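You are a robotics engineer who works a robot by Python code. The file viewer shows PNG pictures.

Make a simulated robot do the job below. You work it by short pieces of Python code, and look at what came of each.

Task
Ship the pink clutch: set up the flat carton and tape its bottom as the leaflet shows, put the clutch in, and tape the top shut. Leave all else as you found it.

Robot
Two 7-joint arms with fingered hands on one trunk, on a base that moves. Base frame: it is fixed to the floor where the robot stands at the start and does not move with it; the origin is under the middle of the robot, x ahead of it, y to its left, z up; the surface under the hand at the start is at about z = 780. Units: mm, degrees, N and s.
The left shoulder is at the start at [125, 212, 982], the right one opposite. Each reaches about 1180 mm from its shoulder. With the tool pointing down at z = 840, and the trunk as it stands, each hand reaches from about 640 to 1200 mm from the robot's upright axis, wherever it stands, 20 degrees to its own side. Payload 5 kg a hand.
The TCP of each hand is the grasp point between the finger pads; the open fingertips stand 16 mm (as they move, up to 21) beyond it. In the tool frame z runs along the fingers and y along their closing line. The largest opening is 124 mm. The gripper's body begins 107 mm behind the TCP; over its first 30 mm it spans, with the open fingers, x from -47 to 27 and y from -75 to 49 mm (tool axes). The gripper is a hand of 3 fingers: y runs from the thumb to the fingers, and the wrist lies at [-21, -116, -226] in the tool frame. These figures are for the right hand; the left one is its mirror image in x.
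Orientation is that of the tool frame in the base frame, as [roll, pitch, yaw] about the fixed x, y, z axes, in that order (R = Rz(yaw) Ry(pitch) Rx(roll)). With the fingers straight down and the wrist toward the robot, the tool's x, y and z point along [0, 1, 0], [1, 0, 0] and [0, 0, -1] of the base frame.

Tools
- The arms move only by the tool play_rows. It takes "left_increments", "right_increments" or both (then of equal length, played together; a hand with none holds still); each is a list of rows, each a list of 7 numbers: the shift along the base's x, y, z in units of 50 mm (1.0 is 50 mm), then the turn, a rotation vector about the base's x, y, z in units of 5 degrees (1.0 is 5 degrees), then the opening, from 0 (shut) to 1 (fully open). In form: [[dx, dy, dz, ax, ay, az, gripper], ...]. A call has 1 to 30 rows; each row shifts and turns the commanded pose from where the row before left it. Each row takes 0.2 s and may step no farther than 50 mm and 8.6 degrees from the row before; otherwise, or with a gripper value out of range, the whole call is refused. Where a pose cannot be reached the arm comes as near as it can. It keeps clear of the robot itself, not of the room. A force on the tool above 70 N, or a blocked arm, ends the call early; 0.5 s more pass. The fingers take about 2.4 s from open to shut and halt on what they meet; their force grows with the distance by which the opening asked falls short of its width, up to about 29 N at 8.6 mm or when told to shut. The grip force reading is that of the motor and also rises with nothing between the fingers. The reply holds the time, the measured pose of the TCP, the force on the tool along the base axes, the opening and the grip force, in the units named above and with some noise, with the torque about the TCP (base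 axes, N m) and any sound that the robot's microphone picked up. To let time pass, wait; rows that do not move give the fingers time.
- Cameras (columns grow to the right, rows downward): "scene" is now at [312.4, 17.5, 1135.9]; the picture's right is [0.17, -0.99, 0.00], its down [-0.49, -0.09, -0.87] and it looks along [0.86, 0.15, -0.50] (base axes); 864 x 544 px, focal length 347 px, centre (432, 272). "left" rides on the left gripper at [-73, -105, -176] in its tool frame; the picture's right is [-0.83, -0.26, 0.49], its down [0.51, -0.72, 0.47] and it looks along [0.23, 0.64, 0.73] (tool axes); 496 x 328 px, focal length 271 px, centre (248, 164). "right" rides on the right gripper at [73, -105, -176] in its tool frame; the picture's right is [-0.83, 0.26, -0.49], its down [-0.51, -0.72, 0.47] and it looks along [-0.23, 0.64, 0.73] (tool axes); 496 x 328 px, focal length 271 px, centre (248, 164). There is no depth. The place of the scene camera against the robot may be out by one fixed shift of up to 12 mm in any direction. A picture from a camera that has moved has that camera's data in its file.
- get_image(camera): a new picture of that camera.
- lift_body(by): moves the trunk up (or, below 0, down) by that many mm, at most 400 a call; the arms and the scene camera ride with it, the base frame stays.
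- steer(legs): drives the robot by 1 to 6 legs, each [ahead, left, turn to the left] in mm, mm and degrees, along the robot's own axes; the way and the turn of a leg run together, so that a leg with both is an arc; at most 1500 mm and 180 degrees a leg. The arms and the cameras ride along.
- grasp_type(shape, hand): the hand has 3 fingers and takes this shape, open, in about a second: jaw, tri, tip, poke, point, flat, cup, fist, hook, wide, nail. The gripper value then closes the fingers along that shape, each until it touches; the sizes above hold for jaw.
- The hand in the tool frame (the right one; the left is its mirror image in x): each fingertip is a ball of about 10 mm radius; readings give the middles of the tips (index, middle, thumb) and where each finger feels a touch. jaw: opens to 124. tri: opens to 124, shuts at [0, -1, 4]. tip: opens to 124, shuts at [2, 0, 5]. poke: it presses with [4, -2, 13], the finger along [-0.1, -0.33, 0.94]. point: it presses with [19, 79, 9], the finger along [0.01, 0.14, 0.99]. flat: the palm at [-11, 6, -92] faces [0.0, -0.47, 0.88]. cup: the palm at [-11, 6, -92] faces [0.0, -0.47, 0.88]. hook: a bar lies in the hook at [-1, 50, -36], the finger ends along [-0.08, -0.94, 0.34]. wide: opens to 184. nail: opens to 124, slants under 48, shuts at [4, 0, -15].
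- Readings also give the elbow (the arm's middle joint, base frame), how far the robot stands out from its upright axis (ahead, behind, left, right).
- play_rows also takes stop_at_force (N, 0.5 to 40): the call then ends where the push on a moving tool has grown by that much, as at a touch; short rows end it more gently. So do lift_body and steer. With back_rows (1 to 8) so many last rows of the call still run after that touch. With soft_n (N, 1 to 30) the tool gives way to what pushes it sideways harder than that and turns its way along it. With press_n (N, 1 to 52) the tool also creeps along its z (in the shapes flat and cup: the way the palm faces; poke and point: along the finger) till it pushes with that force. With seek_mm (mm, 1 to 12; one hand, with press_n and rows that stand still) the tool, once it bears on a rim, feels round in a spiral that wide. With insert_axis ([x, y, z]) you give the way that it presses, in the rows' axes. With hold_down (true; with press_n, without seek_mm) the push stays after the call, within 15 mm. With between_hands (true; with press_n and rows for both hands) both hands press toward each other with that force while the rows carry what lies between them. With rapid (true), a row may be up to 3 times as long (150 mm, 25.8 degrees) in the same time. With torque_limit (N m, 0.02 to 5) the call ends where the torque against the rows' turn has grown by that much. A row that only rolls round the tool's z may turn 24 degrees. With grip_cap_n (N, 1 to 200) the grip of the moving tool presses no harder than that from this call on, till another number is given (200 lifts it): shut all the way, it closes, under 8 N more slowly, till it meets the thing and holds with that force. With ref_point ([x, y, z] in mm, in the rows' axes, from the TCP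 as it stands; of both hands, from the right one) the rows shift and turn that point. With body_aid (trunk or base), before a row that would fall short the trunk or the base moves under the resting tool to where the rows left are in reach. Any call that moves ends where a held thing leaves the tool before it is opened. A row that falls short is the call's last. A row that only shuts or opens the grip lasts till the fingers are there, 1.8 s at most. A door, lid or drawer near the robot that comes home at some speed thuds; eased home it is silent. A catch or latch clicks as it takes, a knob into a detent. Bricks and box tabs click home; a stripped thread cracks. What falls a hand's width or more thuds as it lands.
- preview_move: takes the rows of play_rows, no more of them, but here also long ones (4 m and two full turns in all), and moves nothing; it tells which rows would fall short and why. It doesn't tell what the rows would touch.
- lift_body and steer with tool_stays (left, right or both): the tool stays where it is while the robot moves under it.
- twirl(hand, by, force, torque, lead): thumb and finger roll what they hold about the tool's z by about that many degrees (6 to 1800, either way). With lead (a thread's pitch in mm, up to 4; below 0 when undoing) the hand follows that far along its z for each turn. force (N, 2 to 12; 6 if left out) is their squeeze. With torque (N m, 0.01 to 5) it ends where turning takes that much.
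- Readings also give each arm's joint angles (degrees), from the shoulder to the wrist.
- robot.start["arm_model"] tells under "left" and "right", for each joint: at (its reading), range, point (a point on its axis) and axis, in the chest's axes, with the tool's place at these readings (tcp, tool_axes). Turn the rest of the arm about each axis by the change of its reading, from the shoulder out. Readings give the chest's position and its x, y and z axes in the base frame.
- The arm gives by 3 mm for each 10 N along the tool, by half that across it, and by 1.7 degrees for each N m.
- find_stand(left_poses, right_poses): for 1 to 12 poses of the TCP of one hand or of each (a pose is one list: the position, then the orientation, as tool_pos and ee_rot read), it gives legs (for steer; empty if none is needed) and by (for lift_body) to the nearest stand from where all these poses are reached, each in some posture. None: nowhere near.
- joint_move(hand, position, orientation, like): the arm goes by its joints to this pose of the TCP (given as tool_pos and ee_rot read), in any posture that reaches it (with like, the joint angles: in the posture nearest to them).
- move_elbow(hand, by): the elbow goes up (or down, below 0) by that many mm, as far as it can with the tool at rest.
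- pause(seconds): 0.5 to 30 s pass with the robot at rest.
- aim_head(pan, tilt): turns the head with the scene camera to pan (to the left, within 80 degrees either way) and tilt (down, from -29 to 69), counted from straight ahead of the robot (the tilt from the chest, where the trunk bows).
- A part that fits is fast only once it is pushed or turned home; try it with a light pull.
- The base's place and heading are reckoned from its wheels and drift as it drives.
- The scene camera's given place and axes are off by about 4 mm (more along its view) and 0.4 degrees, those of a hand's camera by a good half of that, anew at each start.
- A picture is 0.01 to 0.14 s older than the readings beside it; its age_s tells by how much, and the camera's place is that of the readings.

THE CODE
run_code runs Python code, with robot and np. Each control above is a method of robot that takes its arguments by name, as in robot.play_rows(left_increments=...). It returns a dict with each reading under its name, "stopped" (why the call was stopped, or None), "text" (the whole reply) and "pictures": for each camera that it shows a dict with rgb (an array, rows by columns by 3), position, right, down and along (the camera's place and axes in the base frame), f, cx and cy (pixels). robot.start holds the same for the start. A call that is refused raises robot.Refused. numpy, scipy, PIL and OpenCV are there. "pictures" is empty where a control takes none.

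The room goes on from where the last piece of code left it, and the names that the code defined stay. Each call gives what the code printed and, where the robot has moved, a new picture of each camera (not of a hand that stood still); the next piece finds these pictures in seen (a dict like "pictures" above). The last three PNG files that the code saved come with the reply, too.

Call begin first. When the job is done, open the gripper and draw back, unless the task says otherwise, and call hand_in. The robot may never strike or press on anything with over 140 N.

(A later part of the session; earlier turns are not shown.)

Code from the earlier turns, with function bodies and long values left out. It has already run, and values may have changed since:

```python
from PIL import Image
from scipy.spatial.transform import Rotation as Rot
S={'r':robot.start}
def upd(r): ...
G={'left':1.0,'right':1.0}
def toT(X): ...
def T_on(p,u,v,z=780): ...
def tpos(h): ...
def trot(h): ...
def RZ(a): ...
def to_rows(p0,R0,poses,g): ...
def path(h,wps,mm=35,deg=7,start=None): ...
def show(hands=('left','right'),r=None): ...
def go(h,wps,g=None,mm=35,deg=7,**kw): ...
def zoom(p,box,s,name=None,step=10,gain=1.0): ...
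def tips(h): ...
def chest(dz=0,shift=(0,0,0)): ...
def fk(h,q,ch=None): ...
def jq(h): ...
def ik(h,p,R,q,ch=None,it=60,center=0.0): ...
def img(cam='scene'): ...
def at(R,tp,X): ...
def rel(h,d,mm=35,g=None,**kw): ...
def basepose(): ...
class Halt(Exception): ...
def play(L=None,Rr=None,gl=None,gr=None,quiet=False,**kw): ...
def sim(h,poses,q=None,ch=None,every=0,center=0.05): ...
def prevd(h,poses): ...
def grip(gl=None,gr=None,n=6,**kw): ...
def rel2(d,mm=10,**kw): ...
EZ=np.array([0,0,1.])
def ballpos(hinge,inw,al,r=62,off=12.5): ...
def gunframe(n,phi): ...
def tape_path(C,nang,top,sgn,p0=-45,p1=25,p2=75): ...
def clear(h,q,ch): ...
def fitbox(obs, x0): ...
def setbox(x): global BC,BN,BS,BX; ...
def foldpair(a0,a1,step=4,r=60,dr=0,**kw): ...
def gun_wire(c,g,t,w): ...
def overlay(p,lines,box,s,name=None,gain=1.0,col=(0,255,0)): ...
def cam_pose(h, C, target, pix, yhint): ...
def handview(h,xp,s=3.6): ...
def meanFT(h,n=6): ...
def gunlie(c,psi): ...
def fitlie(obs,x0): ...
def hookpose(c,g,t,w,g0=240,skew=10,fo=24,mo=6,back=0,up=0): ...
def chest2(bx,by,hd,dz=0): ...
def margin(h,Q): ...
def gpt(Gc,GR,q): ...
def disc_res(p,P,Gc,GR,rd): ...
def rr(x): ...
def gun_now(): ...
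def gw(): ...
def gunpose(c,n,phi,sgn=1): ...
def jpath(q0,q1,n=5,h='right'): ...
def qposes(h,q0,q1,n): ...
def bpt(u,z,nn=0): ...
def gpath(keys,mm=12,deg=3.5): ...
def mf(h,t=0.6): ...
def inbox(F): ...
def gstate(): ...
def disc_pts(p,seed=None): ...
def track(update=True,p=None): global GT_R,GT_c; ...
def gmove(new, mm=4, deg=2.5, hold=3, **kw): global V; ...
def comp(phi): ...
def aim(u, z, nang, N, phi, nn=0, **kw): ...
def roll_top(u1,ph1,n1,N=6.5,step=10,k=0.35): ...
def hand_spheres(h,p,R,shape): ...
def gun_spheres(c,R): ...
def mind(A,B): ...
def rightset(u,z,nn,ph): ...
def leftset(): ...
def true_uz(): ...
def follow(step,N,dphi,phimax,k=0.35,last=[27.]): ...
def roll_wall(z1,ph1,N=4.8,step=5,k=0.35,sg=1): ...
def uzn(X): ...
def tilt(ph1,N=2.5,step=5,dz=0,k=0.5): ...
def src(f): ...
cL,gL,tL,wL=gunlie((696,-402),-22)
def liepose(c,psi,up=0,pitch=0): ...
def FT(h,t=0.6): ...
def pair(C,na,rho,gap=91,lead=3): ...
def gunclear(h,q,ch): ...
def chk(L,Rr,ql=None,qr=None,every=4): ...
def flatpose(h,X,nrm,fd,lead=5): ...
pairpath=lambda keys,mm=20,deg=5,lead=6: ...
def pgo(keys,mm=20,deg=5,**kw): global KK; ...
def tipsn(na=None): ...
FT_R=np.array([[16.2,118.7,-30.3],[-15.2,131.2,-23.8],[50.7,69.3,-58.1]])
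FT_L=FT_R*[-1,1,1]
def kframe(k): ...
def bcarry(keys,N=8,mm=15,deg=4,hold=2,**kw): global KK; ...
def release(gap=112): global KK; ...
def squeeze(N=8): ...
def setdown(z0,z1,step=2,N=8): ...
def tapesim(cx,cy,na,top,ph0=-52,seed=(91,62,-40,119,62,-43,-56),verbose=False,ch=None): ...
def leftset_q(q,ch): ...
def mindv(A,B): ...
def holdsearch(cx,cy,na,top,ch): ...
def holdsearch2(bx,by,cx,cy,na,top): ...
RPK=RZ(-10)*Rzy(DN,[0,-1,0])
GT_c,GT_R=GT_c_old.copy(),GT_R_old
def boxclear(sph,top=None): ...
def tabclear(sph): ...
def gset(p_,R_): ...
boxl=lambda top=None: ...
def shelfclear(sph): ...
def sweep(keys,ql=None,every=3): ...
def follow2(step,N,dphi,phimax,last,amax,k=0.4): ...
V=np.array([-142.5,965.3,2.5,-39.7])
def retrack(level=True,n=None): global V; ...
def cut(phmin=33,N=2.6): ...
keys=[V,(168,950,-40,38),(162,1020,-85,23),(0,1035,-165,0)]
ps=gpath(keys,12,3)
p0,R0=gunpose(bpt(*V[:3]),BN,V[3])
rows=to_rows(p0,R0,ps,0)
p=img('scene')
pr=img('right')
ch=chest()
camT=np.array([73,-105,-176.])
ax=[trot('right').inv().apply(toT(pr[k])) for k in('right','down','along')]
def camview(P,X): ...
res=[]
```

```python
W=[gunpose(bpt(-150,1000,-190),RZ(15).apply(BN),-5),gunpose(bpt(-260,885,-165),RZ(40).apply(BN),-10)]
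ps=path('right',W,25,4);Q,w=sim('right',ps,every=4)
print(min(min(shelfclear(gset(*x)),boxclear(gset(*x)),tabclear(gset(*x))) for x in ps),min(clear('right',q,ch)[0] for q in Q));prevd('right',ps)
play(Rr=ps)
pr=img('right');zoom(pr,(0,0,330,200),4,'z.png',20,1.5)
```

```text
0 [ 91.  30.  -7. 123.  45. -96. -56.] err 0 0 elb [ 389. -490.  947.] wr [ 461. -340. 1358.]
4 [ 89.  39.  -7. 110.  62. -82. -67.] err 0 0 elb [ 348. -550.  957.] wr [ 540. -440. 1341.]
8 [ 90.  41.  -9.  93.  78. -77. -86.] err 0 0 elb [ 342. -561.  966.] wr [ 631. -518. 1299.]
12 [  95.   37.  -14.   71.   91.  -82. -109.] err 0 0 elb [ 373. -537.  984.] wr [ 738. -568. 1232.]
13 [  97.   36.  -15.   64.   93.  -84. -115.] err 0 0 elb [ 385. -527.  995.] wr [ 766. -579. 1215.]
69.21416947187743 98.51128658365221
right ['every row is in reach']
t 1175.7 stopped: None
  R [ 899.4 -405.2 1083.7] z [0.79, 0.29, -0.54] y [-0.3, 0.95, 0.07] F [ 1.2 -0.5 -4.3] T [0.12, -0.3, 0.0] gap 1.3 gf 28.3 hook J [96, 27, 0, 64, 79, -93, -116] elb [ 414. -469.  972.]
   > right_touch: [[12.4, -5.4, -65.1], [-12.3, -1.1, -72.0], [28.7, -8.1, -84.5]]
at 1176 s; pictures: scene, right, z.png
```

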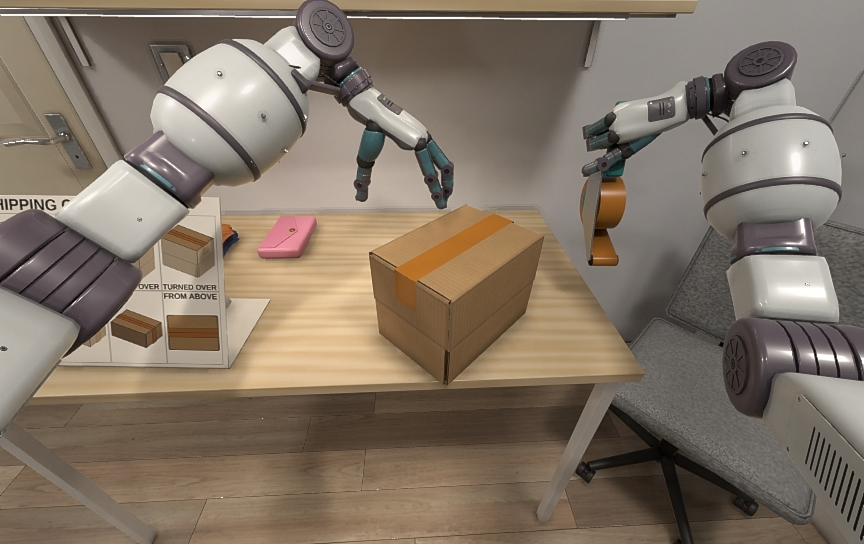

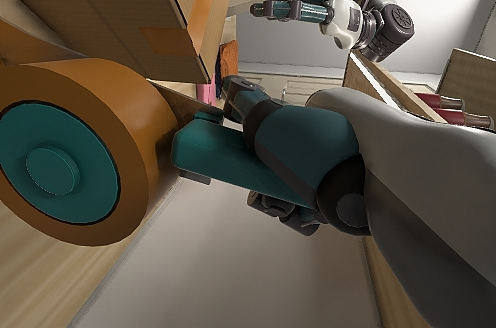

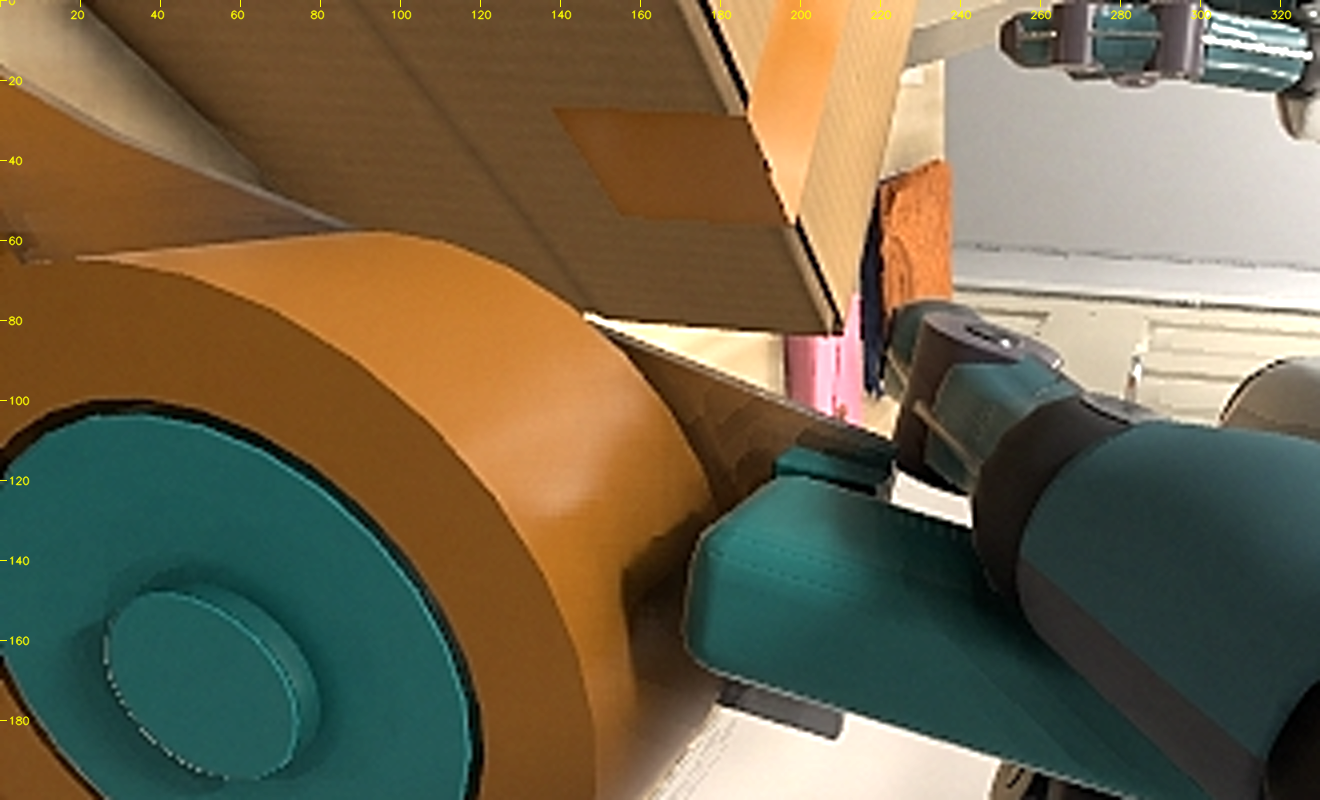

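```python
W=[gunpose(bpt(-150,1000,-190),RZ(15).apply(BN),-5),gunpose(bpt(-60,1045,-140),BN,0)]
psR=path('right',W,25,4);psL=path('left',[(np.array([680,120,1100.]),RPK),(np.array([650,200,1110.]),RPK)],25,4)
play(L=psL,Rr=psR,quiet=True)
r=upd(robot.steer(legs=[[-62,0,0]]));print(basepose())
for i in range(4):
    if toT(S['r']['right_elbow'])[2]>1200: break
    r=upd(robot.move_elbow(hand='right',by=100));print(jq('right').round(),toT(r['right_elbow']).round())
track()
qc=jq('right');qx=np.array([152,77,-101,127,-20,-24,22.]);qm=(qc+qx)/2;qm[5]=-42
ps=qposes('right',qc,qm,9)+qposes('right',qm,qx,9)
for p_,R_ in ps[::3]+[ps[-1]]: print(p_.round(),(p_+R_.apply(GT_c)).round(),'box %.0f shelf %.0f'%(boxclear(gset(p_,R_)),shelfclear(gset(p_,R_))))
prevd('right',ps)
```

```text
(array([-129.7,  -40.3]), -0.3)
[103.  48. -29. 116.  54. -78. -44.] [ 279. -598. 1054.]
[123.  61. -57. 116.  60. -62. -34.] [ 220. -655. 1153.]
[154.  64. -95. 116.  64. -49. -25.] [ 169. -667. 1256.]
track: roller moved (g,t,n) [ 2.2 -5.8 -9.4] rot [ 1.1 -2.   1.4] rms 0.19
[ 676. -321. 1270.] [ 585. -272. 1049.] box 97 shelf 219
[ 682. -346. 1290.] [ 629. -292. 1058.] box 93 shelf 214
[ 681. -363. 1312.] [ 666. -310. 1075.] box 101 shelf 191
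[ 672. -368. 1334.] [ 693. -318. 1097.] box 118 shelf 174
[ 656. -355. 1352.] [ 706. -311. 1118.] box 132 shelf 167
[ 635. -336. 1360.] [ 706. -302. 1129.] box 141 shelf 173
[ 620. -321. 1358.] [ 701. -296. 1130.] box 142 shelf 182
right ['every row is in reach']
at 1189 s; pictures: scene, right, left
```

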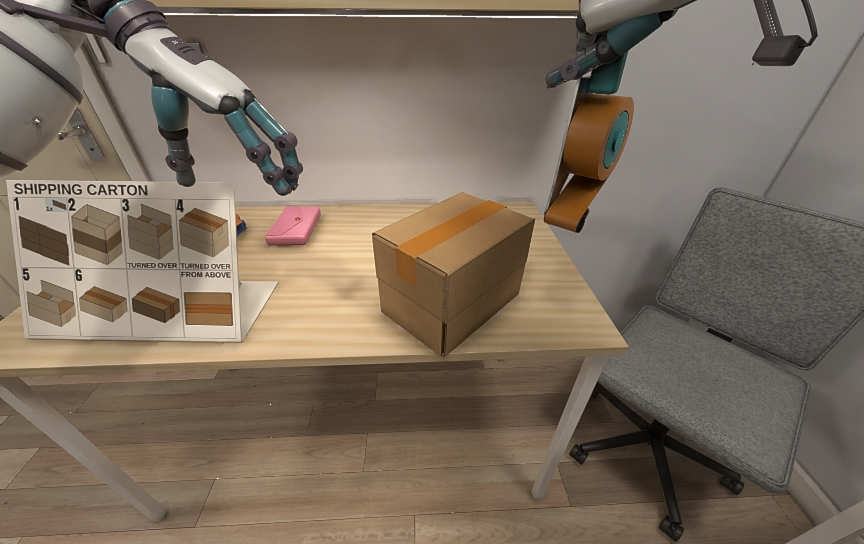

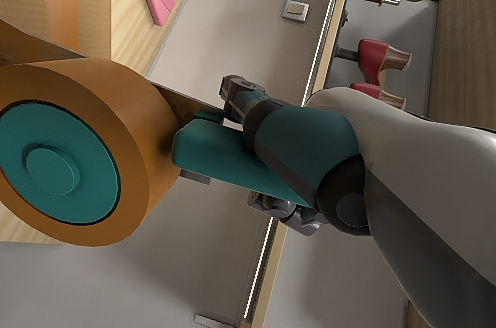

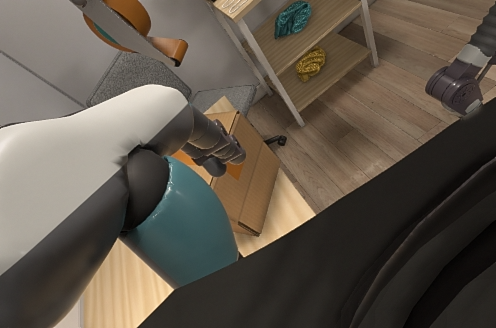

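```python
play(Rr=ps)
def cross(j6):
    qc=jq('right');qa=qc.copy();qa[5]=j6
    ps3=qposes('right',qc,qa,int(abs(j6-qc[5])/3.2));off=tpos('right')-fk('right',qc)[0];ps3=[(p_+off,R_) for p_,R_ in ps3]
    mc=min(boxclear(gset(p_,R_)) for p_,R_ in ps3);print('clear',mc,ps3[-1][0])
    if mc>30: play(Rr=ps3)
    else: raise Halt('too near')
cross(24)
qc=jq('right')
Pl=liepose((696,-400),-22,190);Pl=(Pl[0]+[-8,-30,0],Pl[1])
qt=ik('right',Pl[0],Pl[1],[130,72,-85,133,-100,69,13],it=40)[0];print(qt)
qm=(qc+qt)/2;qm[4]=-80;qm[5]=48;qm[6]=45
ps=qposes('right',qc,qm,11)+qposes('right',qm,qt,11);ps[-1]=Pl
for p_,R_ in ps[::3]+[ps[-1]]: print(p_.round(),(p_+R_.apply(GT_c)).round(),'box %.0f tab %.0f'%(boxclear(gset(p_,R_)),tabclear(gset(p_,R_))))
prevd('right',ps)
```

```text
t 1194.8 stopped: None
  R [ 618.7 -323.2 1358.2] z [0.92, -0.17, 0.36] y [0.13, 0.98, 0.14] F [-0.4  1.1 -3.6] T [0.02, 0.12, 0.03] gap 1.0 gf 29.2 hook J [130, 77, -78, 127, -11, -22, 10] elb [  93. -713. 1163.]
   > right_touch: [[11.9, -6.3, -65.3], [-11.8, -1.8, -72.9], [30.6, -6.2, -84.2]]
clear 77.64289669892882 [ 505.7 -174.5 1289.2]
t 1198.2 stopped: None
  R [ 507.6 -173.6 1289.3] z [0.77, 0.59, 0.24] y [-0.56, 0.81, -0.19] F [-0.   0.8 -4.1] T [0.1, 0.08, -0.03] gap 1.0 gf 29.1 hook J [124, 77, -72, 127, -12, 24, 11] elb [  96. -710. 1156.]
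   > right_touch: [[11.7, -8.2, -65.3], [-11.7, -1.5, -71.9], [31.2, -4.3, -82.3]]
[ 123.6   75.1  -89.   133.7 -102.6   62.3   12.2]
[ 503. -168. 1270.] [ 566. -194. 1036.] box 65 tab 240
[ 501. -166. 1202.] [ 570. -243.  981.] box 68 tab 182
[ 509. -181. 1135.] [ 578. -311.  940.] box 72 tab 139
[ 527. -213. 1078.] [ 588. -391.  922.] box 81 tab 118
[ 533. -232. 1043.] [ 613. -433.  933.] box 86 tab 126
[ 530. -239. 1016.] [ 643. -445.  953.] box 80 tab 145
[ 526. -247.  989.] [ 669. -444.  976.] box 73 tab 157
[ 521. -256.  964.] [ 688. -430.  997.] box 65 tab 147
[ 521. -256.  964.] [ 688. -430.  997.] box 65 tab 147
right ['every row is in reach']
at 1198 s; pictures: scene, right
```

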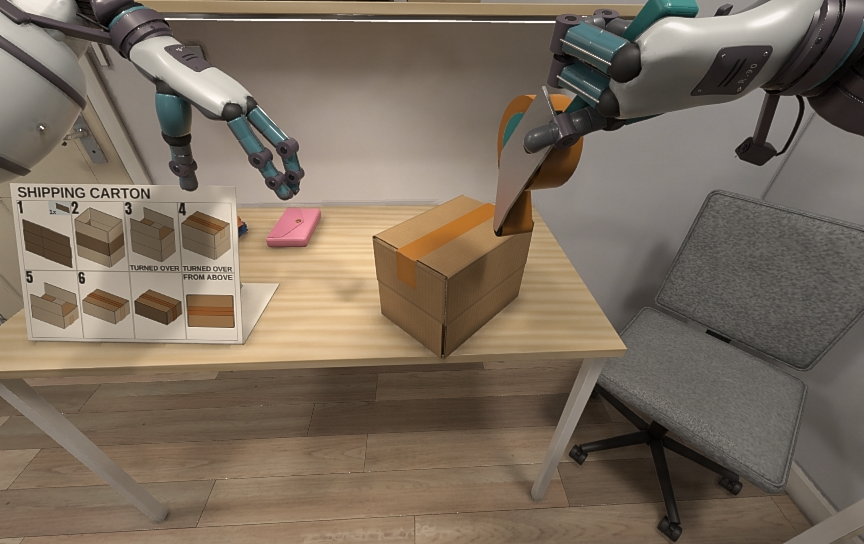

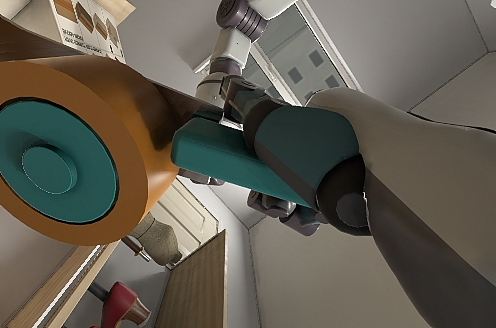

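```python
play(Rr=ps);track()
go('right',[liepose((696,-402),-22,30)],mm=25,deg=4,quiet=True);track()
print(tips('right')[2],boxclear(gset(tpos('right'),trot('right'))))
for up in (16,10,6,4,2,0,-2,-4):
    go('right',[liepose((696,-402),-22,up)],mm=5,quiet=True)
    F,Tq=FT('right');print(up,tpos('right'),F,np.round(Tq,2).tolist())
    if F[2]>-1.5: break
GT_c_old,GT_R_old=GT_c.copy(),GT_R
```

```text
t 1205.1 stopped: None
  R [ 517.6 -255.1  963.9] z [0.66, 0.65, -0.38] y [-0.17, -0.37, -0.91] F [-0.1 -0.6 -4.5] T [0.36, 0.29, -0.01] gap 1.0 gf 29.0 hook J [131, 75, -97, 134, -103, 60, 13] elb [ 114. -705. 1165.]
   > right_touch: [[11.9, -7.2, -64.4], [-12.0, -0.7, -72.5], [30.1, -4.8, -82.6]]
track: roller moved (g,t,n) [ 1.4 -4.9  5.6] rot [-0.   0.5  1.2] rms 0.18
track: roller moved (g,t,n) [ 0.2 -0.9  1.2] rot [-0.1  0.5  0.2] rms 0.19
[ 530.4 -321.9  778.2] 35.865364076377716
16 [ 528.8 -229.2  793.4] [ 0.1  0.1 -4. ] [0.29, 0.32, -0.01]
10 [ 527.6 -227.3  787.7] [-0.1  0.1 -4.4] [0.36, 0.33, 0.01]
6 [ 528.4 -226.3  782.3] [ 0.1  0.1 -4.1] [0.3, 0.3, 0.01]
4 [ 530.  -226.3  781.3] [ 0.1 -0.  -4.4] [0.32, 0.31, 0.01]
2 [ 527.3 -228.8  777.6] [ 0.4 -0.5 -1.1] [0.18, 0.23, -0.02]
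at 1216 s; pictures: scene, right
```

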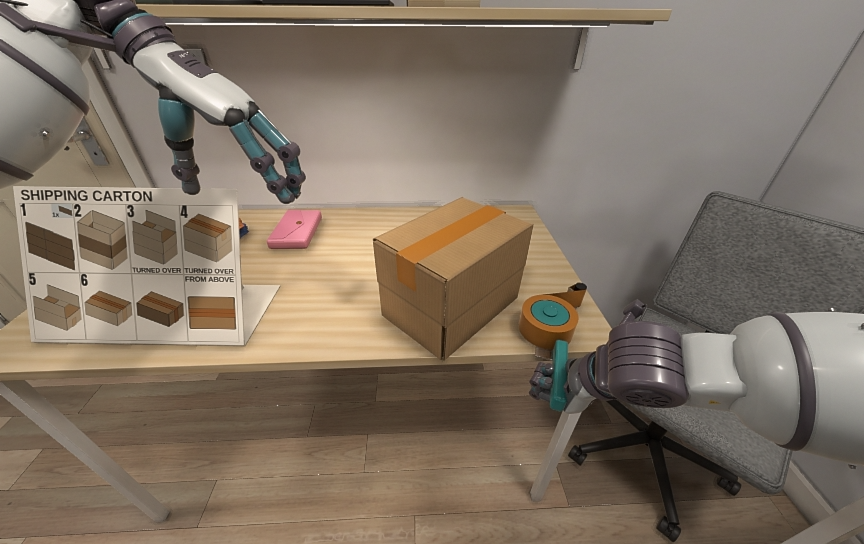

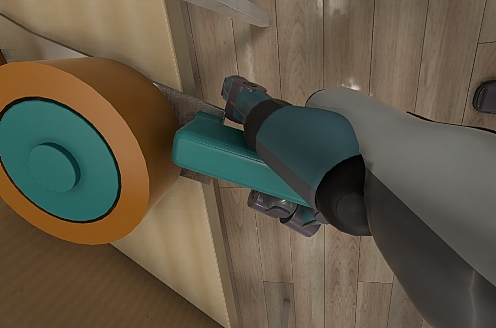

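```python
HOLD=(tpos('right'),trot('right'))
def letgo():
    P0=tpos('right');R0=trot('right');Rl=Rot.from_rotvec(np.array([0.927,-0.375,0])*np.radians(3.5))
    for g,dz,fr in((0.06,1,0.2),(0.11,1.5,0.4),(0.16,1.5,0.7),(0.21,1.5,1),(0.27,1,1),(0.34,1,1),(0.44,0.5,1),(0.56,0,1)):
        P0=P0+EZ*dz
        play(Rr=[(P0,Rot.from_rotvec(Rl.as_rotvec()*fr)*R0)]*3,gr=g,quiet=True);F,Tq=FT('right',0.5);print(g,tpos('right'),F,np.round(Tq,2).tolist(),S['r'].get('right_touch') is not None)
        P0=P0+np.clip((F-[0,0,-0.5])*0.35,-2,2)*(np.abs(F-[0,0,-0.5])>0.9)
        if np.linalg.norm(F)>8: raise Halt('force')
letgo();show(['right'])
```

```text
0.06 [ 527.7 -228.1  779.9] [-0.9  1.   3.2] [0.03, 0.1, -0.03] True
0.11 [ 527.9 -226.3  782.1] [0.3 2.1 3.3] [0.01, 0.09, 0.13] True
0.16 [ 526.4 -228.4  782.3] [-0.2  2.6  3.3] [-0.0, 0.04, 0.07] True
0.21 [ 525.2 -227.8  786.7] [-0.8  1.4  1.4] [0.09, 0.18, 0.03] True
0.27 [ 527.7 -226.7  788.5] [-1.4 -0.1  0.5] [0.13, 0.18, -0.08] True
0.34 [ 525.8 -226.8  790.2] [-0.6  0.2 -1.3] [0.09, -0.03, -0.09] True
0.44 [ 528.1 -228.   791.4] [-0.   0.  -0.2] [0.05, -0.04, -0.06] True
0.56 [ 524.5 -225.5  790.4] [-0.4 -0.6 -0.4] [0.01, -0.01, 0.02] True
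t 1230.7 stopped: None
  R [ 524.5 -225.5  790.4] z [0.66, 0.68, -0.32] y [-0.12, -0.32, -0.94] F [ 0.6 -1.1  0.4] T [0.01, -0.01, 0.02] gap 22.0 gf 0.0 hook J [114, 69, -106, 129, -130, 44, 24] elb [ 153. -687. 1107.]
   > left_mean force: [-0.1, 0.0, -0.26]
   > right_mean force: [-0.56, -0.41, -0.38]
   > right_touch: [-, -, [48.4, 25.0, -59.3]]
at 1231 s; pictures: scene, right
```

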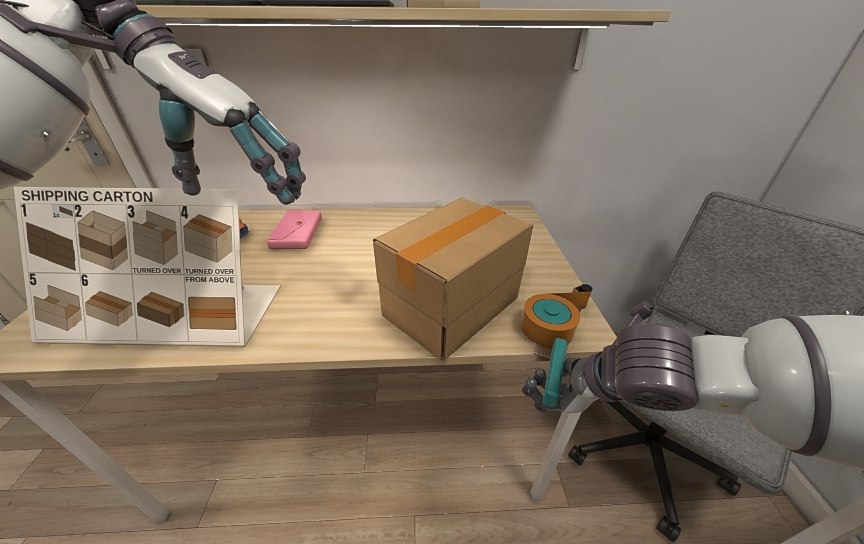

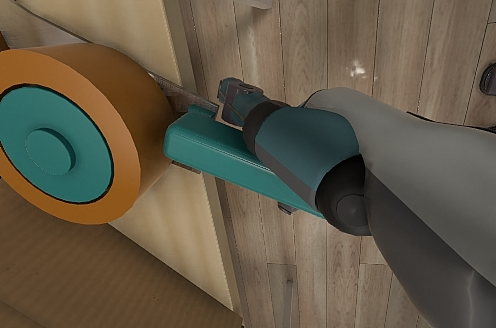

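```python
rel('right',-tL*5+EZ*1.5,mm=2,quiet=True);print(FT('right'),S['r'].get('right_touch'))
grip(gr=1.0,n=7,quiet=True);print(FT('right'),S['r'].get('right_touch'))
rel('right',-tL*14+EZ*1,mm=4,quiet=True);print(FT('right'),S['r'].get('right_touch'))
GL=gunlie((694,-408),-25)
go('right',[hookpose(*GL,g0=246,back=35)],mm=5,deg=2,stop_at_force=3,quiet=True)
go('right',[hookpose(*GL,g0=246,back=75)],mm=8,deg=2,stop_at_force=3,quiet=True)
go('right',[hookpose(*GL,g0=246,back=85,up=60),hookpose(*GL,g0=246,back=85,up=215)],mm=30)
pr=img('right');overlay(pr,gun_wire(*GL),(40,20,320,220),4.5,'z.png')
```

```text
(array([ 0.1,  0.1, -0.2]), array([-0.,  0.,  0.])) None
(array([ 0. ,  0.2, -0.1]), array([0., 0., 0.])) None
(array([ 0.2, -0.1, -0.3]), array([-0.,  0., -0.])) None
t 1245.1 stopped: None
  R [ 489.5 -300.3 1006.9] z [0.5, 0.72, -0.48] y [-0.27, -0.39, -0.88] F [ 0.1  0.9 -0.2] T [-0.04, -0.0, 0.01] gap 40.1 gf 0.0 hook J [133, 80, -92, 129, -81, 70, -6] elb [  77. -712. 1174.]
at 1245 s; pictures: scene, right, z.png
```

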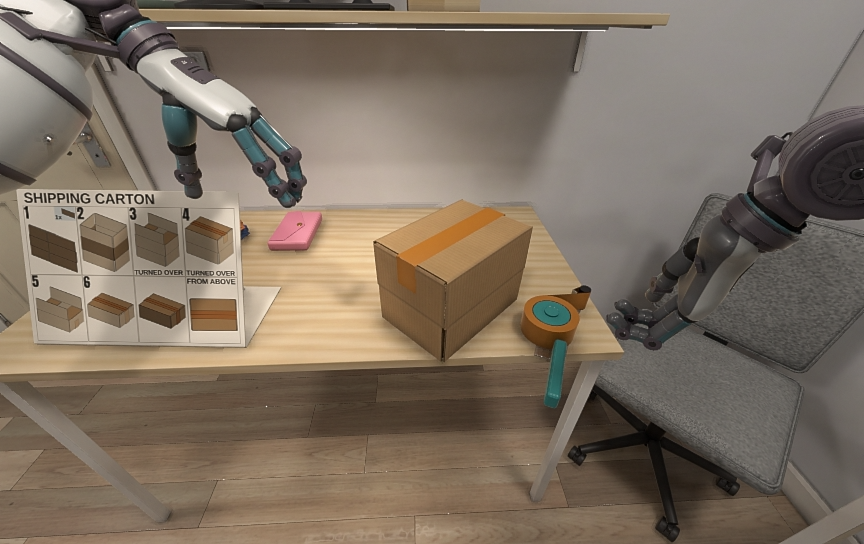

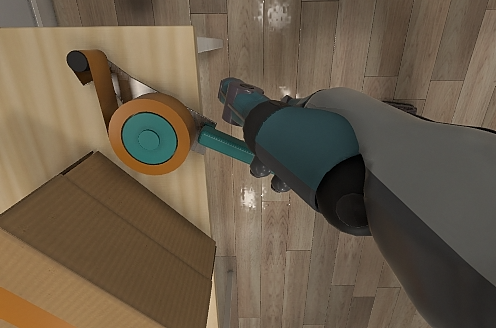

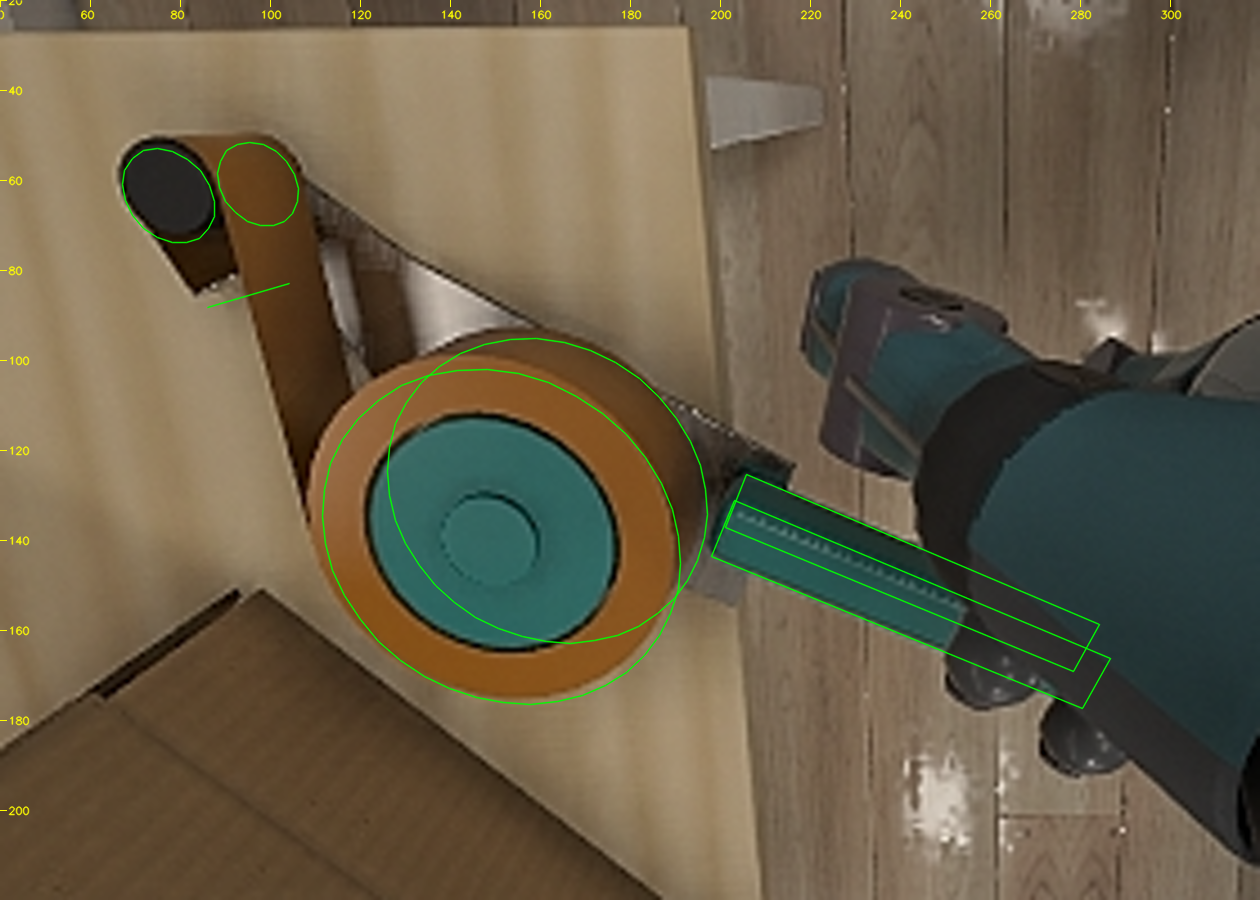

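```python
xg=fitlie([(pr,77.2,60.7,(0,0,24)),(pr,149.3,138.3,(109.6,59.9,24)),(pr,198.5,142.5,(168,41,14))],[694,-408,-25])
r=upd(robot.grasp_type(shape='flat',hand='right'));r=upd(robot.grasp_type(shape='flat',hand='left'));G['left']=G['right']=1.0
KK=np.array([685,-105,1055,52,64,135.]);PL,PR=pair(KK[:3],*KK[3:],6)
ql=ik('left',PL[0],PL[1],[118,30,-58,76,105,-92,90],it=60,center=0.05)[0];print(ql)
psL=qposes('left',jq('left'),ql,24);psL[-1]=PL
psR=path('right',[(PR[0]+[-40,-60,10],None),PR],14,3)
print([ (p_+R_.apply(FT_L[1])).round().tolist() for p_,R_ in psL[::5]]);print([ (p_+R_.apply(FT_R[1])).round().tolist() for p_,R_ in psR[::4]])
prevd('left',psL);prevd('right',psR)
play(L=psL,Rr=psR)
pl=img('left');pr=img('right');a=overlay(pr,boxl(),(100,20,360,300),3);b=overlay(pl,boxl(),(150,20,410,300),3);Image.fromarray(np.hstack([a,b])).save('z.png')
```

```text
gun [ 693.7 -412.   -25.7] [-0.3 -0.6  1.5  1.1 -1.2 -0.4]
[117.3  31.8 -59.3  74.2 107.7 -90.2  87.7]
[[593.0, 62.0, 1135.0], [656.0, 34.0, 1127.0], [709.0, 20.0, 1108.0], [747.0, 17.0, 1082.0], [764.0, 17.0, 1056.0]]
[[434.0, -353.0, 913.0], [453.0, -324.0, 953.0], [472.0, -295.0, 994.0], [491.0, -266.0, 1034.0], [520.0, -243.0, 1049.0], [558.0, -226.0, 1043.0]]
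left ['every row is in reach']
right ['every row is in reach']
t 1254.5 stopped: None
  L [ 690.6  -14.9 1149.9] z [-0.47, -0.81, -0.35] y [0.57, 0.03, -0.82] F [-0.4 -0.   0. ] T [0.02, -0.0, 0.02] gap 119.1 gf 0.0 flat J [120, 33, -63, 75, 110, -88, 87] elb [ 378.  404. 1142.]
  R [ 600.7 -132.1 1150.6] z [0.68, 0.64, -0.35] y [0.1, -0.55, -0.83] F [-0.4 -0.  -0.1] T [-0.02, -0.02, -0.03] gap 0.0 gf 0.1 flat J [142, 52, -90, 124, -104, 74, 14] elb [ 258. -610. 1257.]
at 1254 s; pictures: scene, right, left, z.png
```

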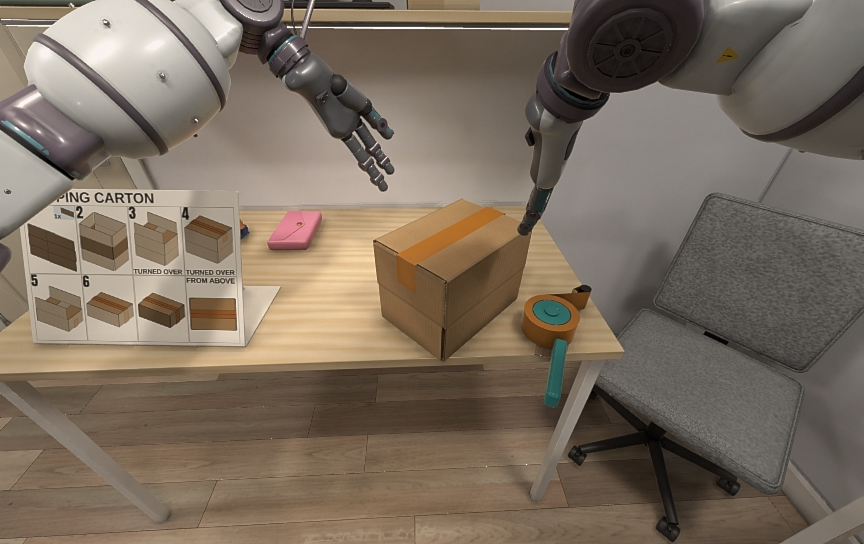

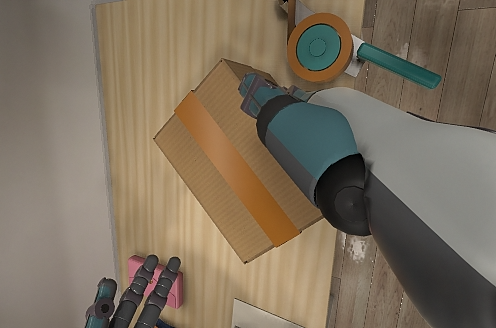

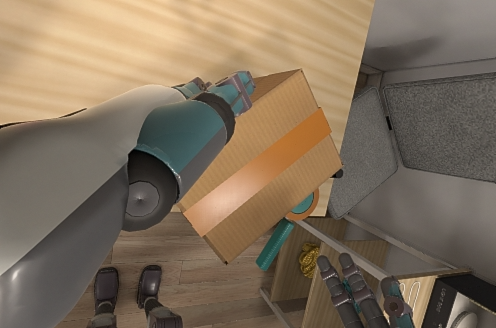

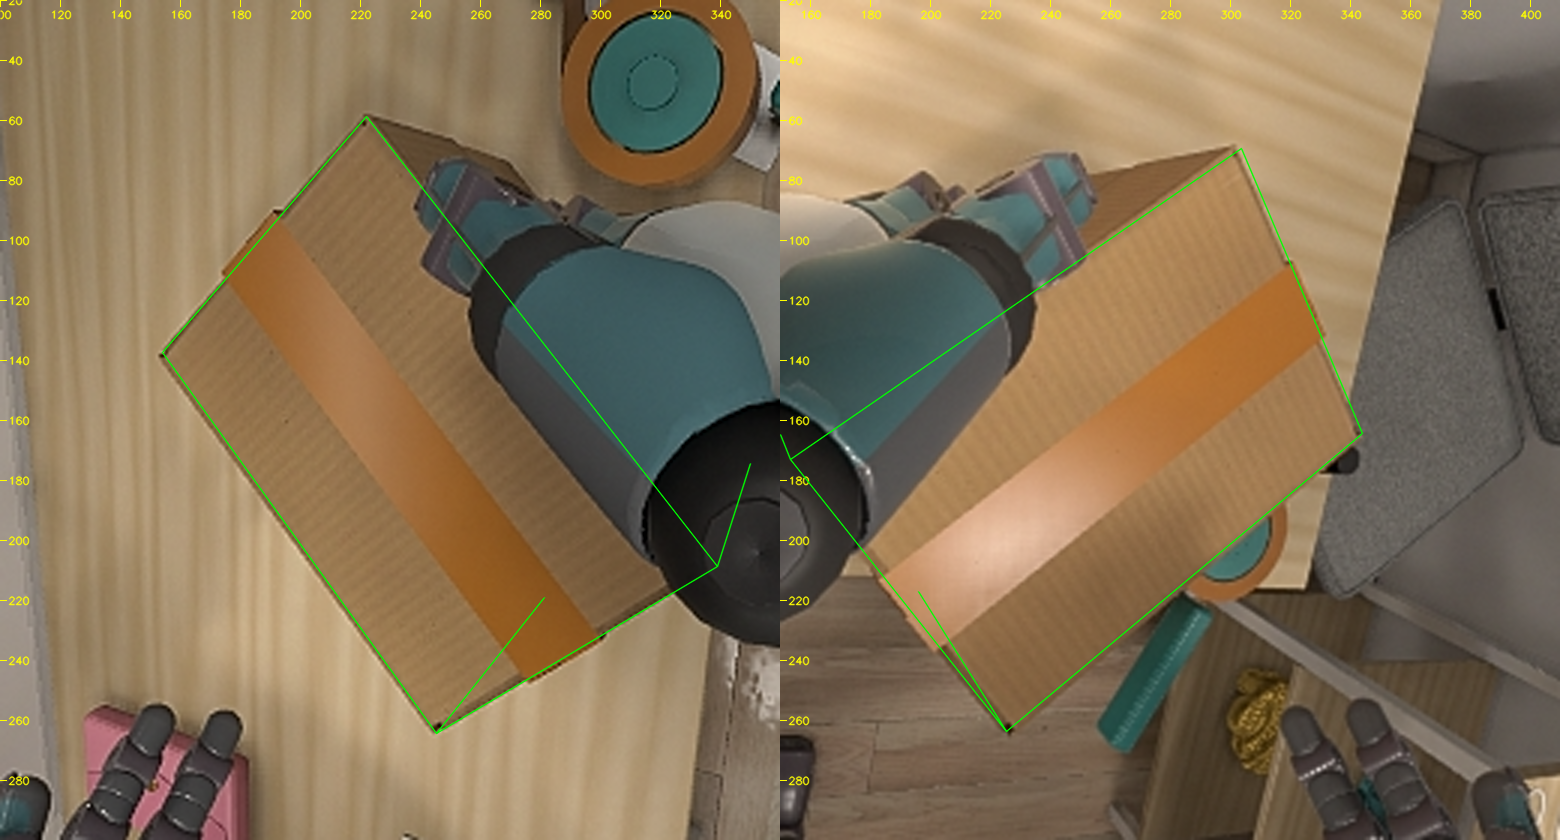

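```python
pgo([(702,-119,990,44,66,120),(704,-121,911,43.2,66,112)],mm=15,quiet=True)
squeeze(8)
bcarry([(704,-121,929,43.2,66)],mm=5)
bcarry([(704,25,929,90,66)],mm=10,deg=2.5)
setdown(914,904)
KK[2]+=1;release(112)
pgo([(704,25,911,90,14,112)])
print('gun clear',gunclear('right',jq('right'),chest()))
squeeze(8)
```

```text
t 1262.1 stopped: None
  L [ 691.5  -68.6 1006.9] z [-0.57, -0.72, -0.38] y [0.56, -0.01, -0.83] F [ 7.5  5.8 -0.5] T [0.57, -0.57, 0.45] gap 119.1 gf 0.1 flat J [111, 27, -65, 72, 105, -86, 78] elb [ 389.  361. 1078.]
  R [ 653.8 -107.5 1003.3] z [0.76, 0.53, -0.39] y [-0.03, -0.56, -0.83] F [-5.8 -6.6 -0.4] T [-0.58, 0.65, -0.46] gap 0.0 gf 0.0 flat J [130, 44, -95, 119, -120, 74, 28] elb [ 321. -561. 1194.]
   > left_mean force: [5.56, 2.81, -0.16]
   > left_touch: [[-15.9, 114.4, -23.2], [15.7, 127.4, -15.5], -]
   > right_mean force: [-5.49, -2.75, -0.8]
   > right_touch: [[16.7, 115.5, -22.9], [-14.9, 128.1, -16.4], -]
left [101.2, 101.7, 105.8] [[-15.9, 114.4, -23.2], [15.7, 127.4, -15.5], None]
right [-102.2, -102.1, -106.2] [[16.7, 115.5, -22.9], [-14.9, 128.1, -16.4], None]
t 1263.8 stopped: None
  L [ 690.9  -67.8 1023.6] z [-0.58, -0.72, -0.38] y [0.56, -0.01, -0.83] F [ 5.   5.4 -0.1] T [0.42, -0.51, 0.37] gap 0.0 gf 0.1 flat J [112, 27, -65, 71, 106, -87, 78] elb [ 392.  362. 1087.]
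  R [ 656.2 -106.3 1022. ] z [0.76, 0.53, -0.38] y [-0.03, -0.56, -0.83] F [-5.8 -5.2 -0.9] T [-0.38, 0.56, -0.36] gap 119.1 gf 0.1 flat J [130, 44, -94, 119, -118, 75, 27] elb [ 320. -560. 1203.]
   > left_mean force: [7.32, 3.3, -0.32]
   > left_touch: [[-17.0, 115.7, -24.3], [15.1, 127.0, -16.9], -]
   > right_mean force: [-7.3, -2.97, -1.18]
   > right_touch: [[17.4, 115.5, -24.8], [-14.5, 127.9, -16.6], -]
left [101.4, 101.6, 105.7] [[-17.0, 115.7, -24.3], [15.1, 127.0, -16.9], None]
right [-101.3, -100.4, -103.4] [[17.4, 115.5, -24.8], [-14.5, 127.9, -16.6], None]
mid [ 704.3 -120.9  929.6]
t 1268.5 stopped: None
  L [ 659.2   50.6 1024.3] z [0.13, -0.92, -0.38] y [0.39, 0.4, -0.83] F [0.  7.  0.1] T [0.7, 0.09, 0.38] gap 119.0 gf 0.1 flat J [106, 51, -63, 106, 86, -70, 133] elb [ 276.  521. 1076.]
  R [ 663.5   -3.4 1022. ] z [0.14, 0.91, -0.38] y [0.38, -0.41, -0.83] F [ 0.5 -8.4 -0.4] T [-0.75, 0.02, -0.38] gap 0.1 gf 0.1 flat J [126, 41, -89, 105, -93, 57, -33] elb [ 340. -542. 1176.]
   > left_mean force: [2.61, 8.02, -0.55]
   > left_touch: [[-16.1, 116.2, -24.4], [15.5, 126.9, -17.1], -]
   > right_mean force: [-2.47, -7.36, -0.94]
   > right_touch: [[17.2, 116.4, -23.0], [-14.8, 127.6, -17.1], -]
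left [100.3, 100.5, 104.6] [[-16.1, 116.2, -24.4], [15.5, 126.9, -17.1], None]
right [-103.4, -104.4, -107.5] [[17.2, 116.4, -23.0], [-14.8, 127.6, -17.1], None]
mid [706.   23.3 930. ]
914.0 -1.11 [705.3  23.9 915.9]
912.0 -1.32 [706.1  23.9 913.3]
910.0 -0.38 [706.3  24.1 910.7]
908.0 2.79 [706.6  24.8 910.9]
t 1280.8 stopped: None
  L [597.9  75.5 931.6] z [0.35, -0.93, -0.13] y [0.91, 0.37, -0.2] F [-0.3  0.   0. ] T [-0.04, -0.0, 0.02] gap 0.0 gf 0.1 flat J [68, 62, -51, 125, 12, -27, 149] elb [121. 580. 952.]
  R [598.7 -25.6 931. ] z [0.36, 0.92, -0.14] y [0.9, -0.38, -0.2] F [-0.6 -0.3  0.1] T [-0.02, 0.01, 0.02] gap 119.2 gf 0.1 flat J [56, 34, -35, 125, -163, 46, -58] elb [ 145. -497.  782.]
gun clear 68.2495434546648
t 1285.9 stopped: None
  L [601.9  53.  934.2] z [0.39, -0.91, -0.13] y [0.89, 0.41, -0.2] F [ 1.  10.7  0.1] T [0.23, 0.03, 0.97] gap 0.0 gf 0.1 flat J [68, 57, -50, 126, 9, -33, 149] elb [135. 559. 928.]
  R [600.9   0.4 934.4] z [0.38, 0.92, -0.12] y [0.89, -0.4, -0.21] F [ 0.1 -9.7  1.5] T [-0.33, -0.13, -0.97] gap 0.0 gf 0.1 flat J [55, 26, -33, 124, -166, 49, -62] elb [ 144. -447.  750.]
   > left_mean force: [1.84, 5.91, 0.12]
   > left_touch: [[-16.6, 115.0, -23.0], [14.7, 126.3, -17.0], -]
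   > right_mean force: [-1.71, -5.94, 0.38]
   > right_touch: [[16.5, 116.6, -23.4], [-15.5, 128.7, -17.3], -]
left [103.2, 102.3, 106.9] [[-16.6, 115.0, -23.0], [14.7, 126.3, -17.0], None]
right [-100.1, -100.2, -103.2] [[16.5, 116.6, -23.4], [-15.5, 128.7, -17.3], None]
at 1286 s; pictures: scene, right, left
```

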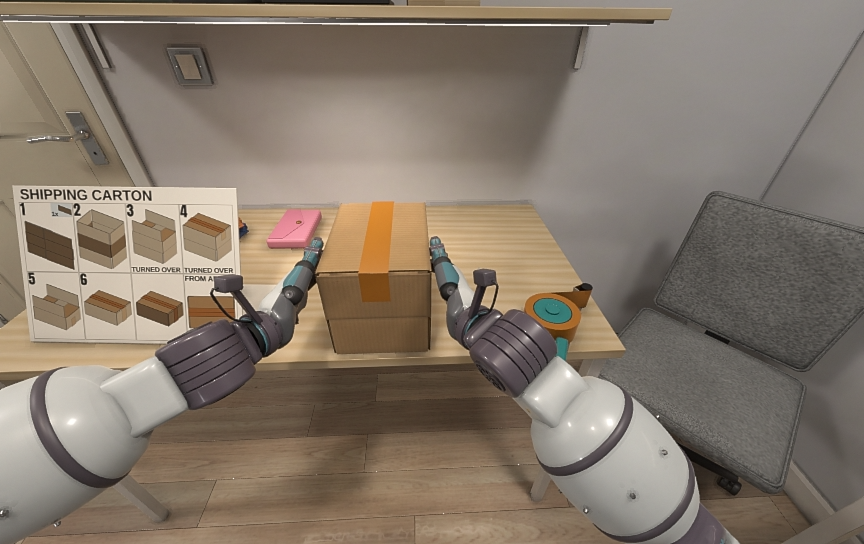

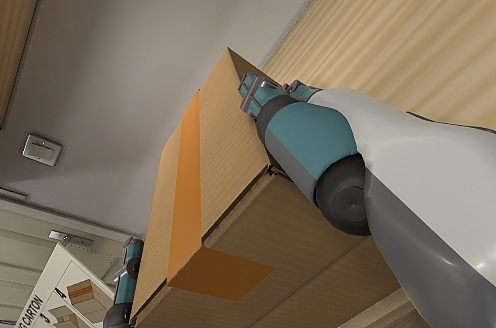

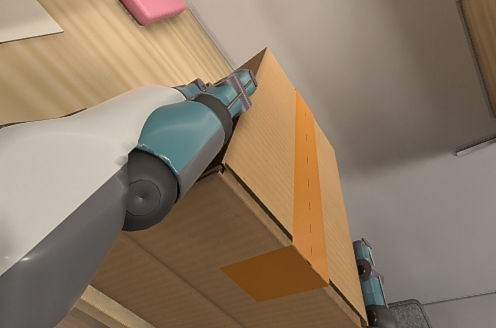

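```python
bcarry([(704,25,966,90,18),(703,24,990,90,58)],N=9,mm=10,deg=3)
bcarry([(700,22,980,90,80),(698,20,955,90,100),(698,20,928,90,104)],N=9,mm=10,deg=3)
setdown(921,904)
mid=(sum(tips('left')[:2])+sum(tips('right')[:2]))/4;KK[:3]=mid;release(116)
pgo([(700,20,915,90,60,118),(700,20,912,90,14,116)])
p=img('scene');print(T_on(p,333,184.5,1044));zoom(p,(280,160,480,380),4,'z.png')
```

```text
t 1290.8 stopped: None
  L [ 646.    50.1 1076.1] z [0.19, -0.91, -0.36] y [0.5, 0.41, -0.76] F [ 0.7 10.5 -0.6] T [0.7, 0.05, 0.59] gap 118.9 gf 0.0 flat J [104, 51, -54, 111, 80, -72, 135] elb [ 272.  527. 1062.]
  R [ 647.1   -0.3 1075.9] z [0.19, 0.91, -0.36] y [0.5, -0.4, -0.76] F [ -0.6 -10.   -0.6] T [-0.77, 0.03, -0.53] gap 119.1 gf 0.0 flat J [87, 20, -29, 111, -126, 99, -46] elb [ 345. -400.  907.]
   > left_mean force: [2.98, 8.9, -0.58]
   > left_touch: [[-15.7, 115.1, -23.5], [14.6, 128.3, -15.9], -]
   > right_mean force: [-2.83, -9.03, -1.02]
   > right_touch: [[15.5, 115.5, -24.1], [-15.2, 128.2, -17.3], -]
left [100.8, 100.8, 105.1] [[-15.7, 115.1, -23.5], [14.6, 128.3, -15.9], None]
right [-100.8, -99.5, -103.4] [[15.5, 115.5, -24.1], [-15.2, 128.2, -17.3], None]
mid [704.7  24.3 990.7]
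t 1295.4 stopped: None
  L [ 719.7   46.4 1029.3] z [-0.13, -0.91, -0.38] y [-0.2, 0.4, -0.89] F [-0.   8.4 -0.4] T [0.8, -0.06, -0.13] gap 0.1 gf 0.0 flat J [112, 32, -58, 70, 104, -103, 133] elb [ 378.  397. 1084.]
  R [ 719.7   -5.7 1029. ] z [-0.12, 0.92, -0.38] y [-0.2, -0.4, -0.9] F [-1.8 -8.3 -1.6] T [-0.76, -0.0, 0.16] gap 0.1 gf 0.1 flat J [100, 11, -30, 69, -103, 117, -41] elb [ 406. -325.  990.]
   > left_mean force: [2.58, 7.28, -0.88]
   > left_touch: [[-17.1, 117.6, -25.7], [15.8, 128.2, -19.9], -]
   > right_mean force: [-3.08, -7.56, -0.81]
   > right_touch: [[16.0, 114.8, -22.9], [-14.8, 126.9, -16.4], -]
left [103.6, 104.4, 105.5] [[-17.1, 117.6, -25.7], [15.8, 128.2, -19.9], None]
right [-99.5, -99.8, -104.1] [[16.0, 114.8, -22.9], [-14.8, 126.9, -16.4], None]
mid [699.1  22.2 928. ]
921.0 -1.43 [698.3  21.5 921.5]
919.0 -1.27 [698.4  20.7 920.1]
917.0 -0.86 [697.8  21.7 916.4]
915.0 0.32 [698.   21.  915.2]
t 1308.7 stopped: None
  L [596.1  73.5 933.1] z [0.35, -0.93, -0.13] y [0.91, 0.37, -0.2] F [-0.1 -0.4  0.3] T [-0.01, 0.02, 0.0] gap 0.0 gf 0.1 flat J [63, 59, -44, 125, 17, -29, 141] elb [112. 571. 928.]
  R [596.2 -33.9 935.1] z [0.35, 0.93, -0.13] y [0.9, -0.37, -0.2] F [-0.3 -0.2  0.3] T [-0.07, -0.02, 0.01] gap 0.0 gf 0.2 flat J [58, 36, -37, 126, -163, 45, -55] elb [ 150. -520.  801.]
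[ 754.8  110.  1044. ]
at 1309 s; pictures: scene, right, left, z.png
```

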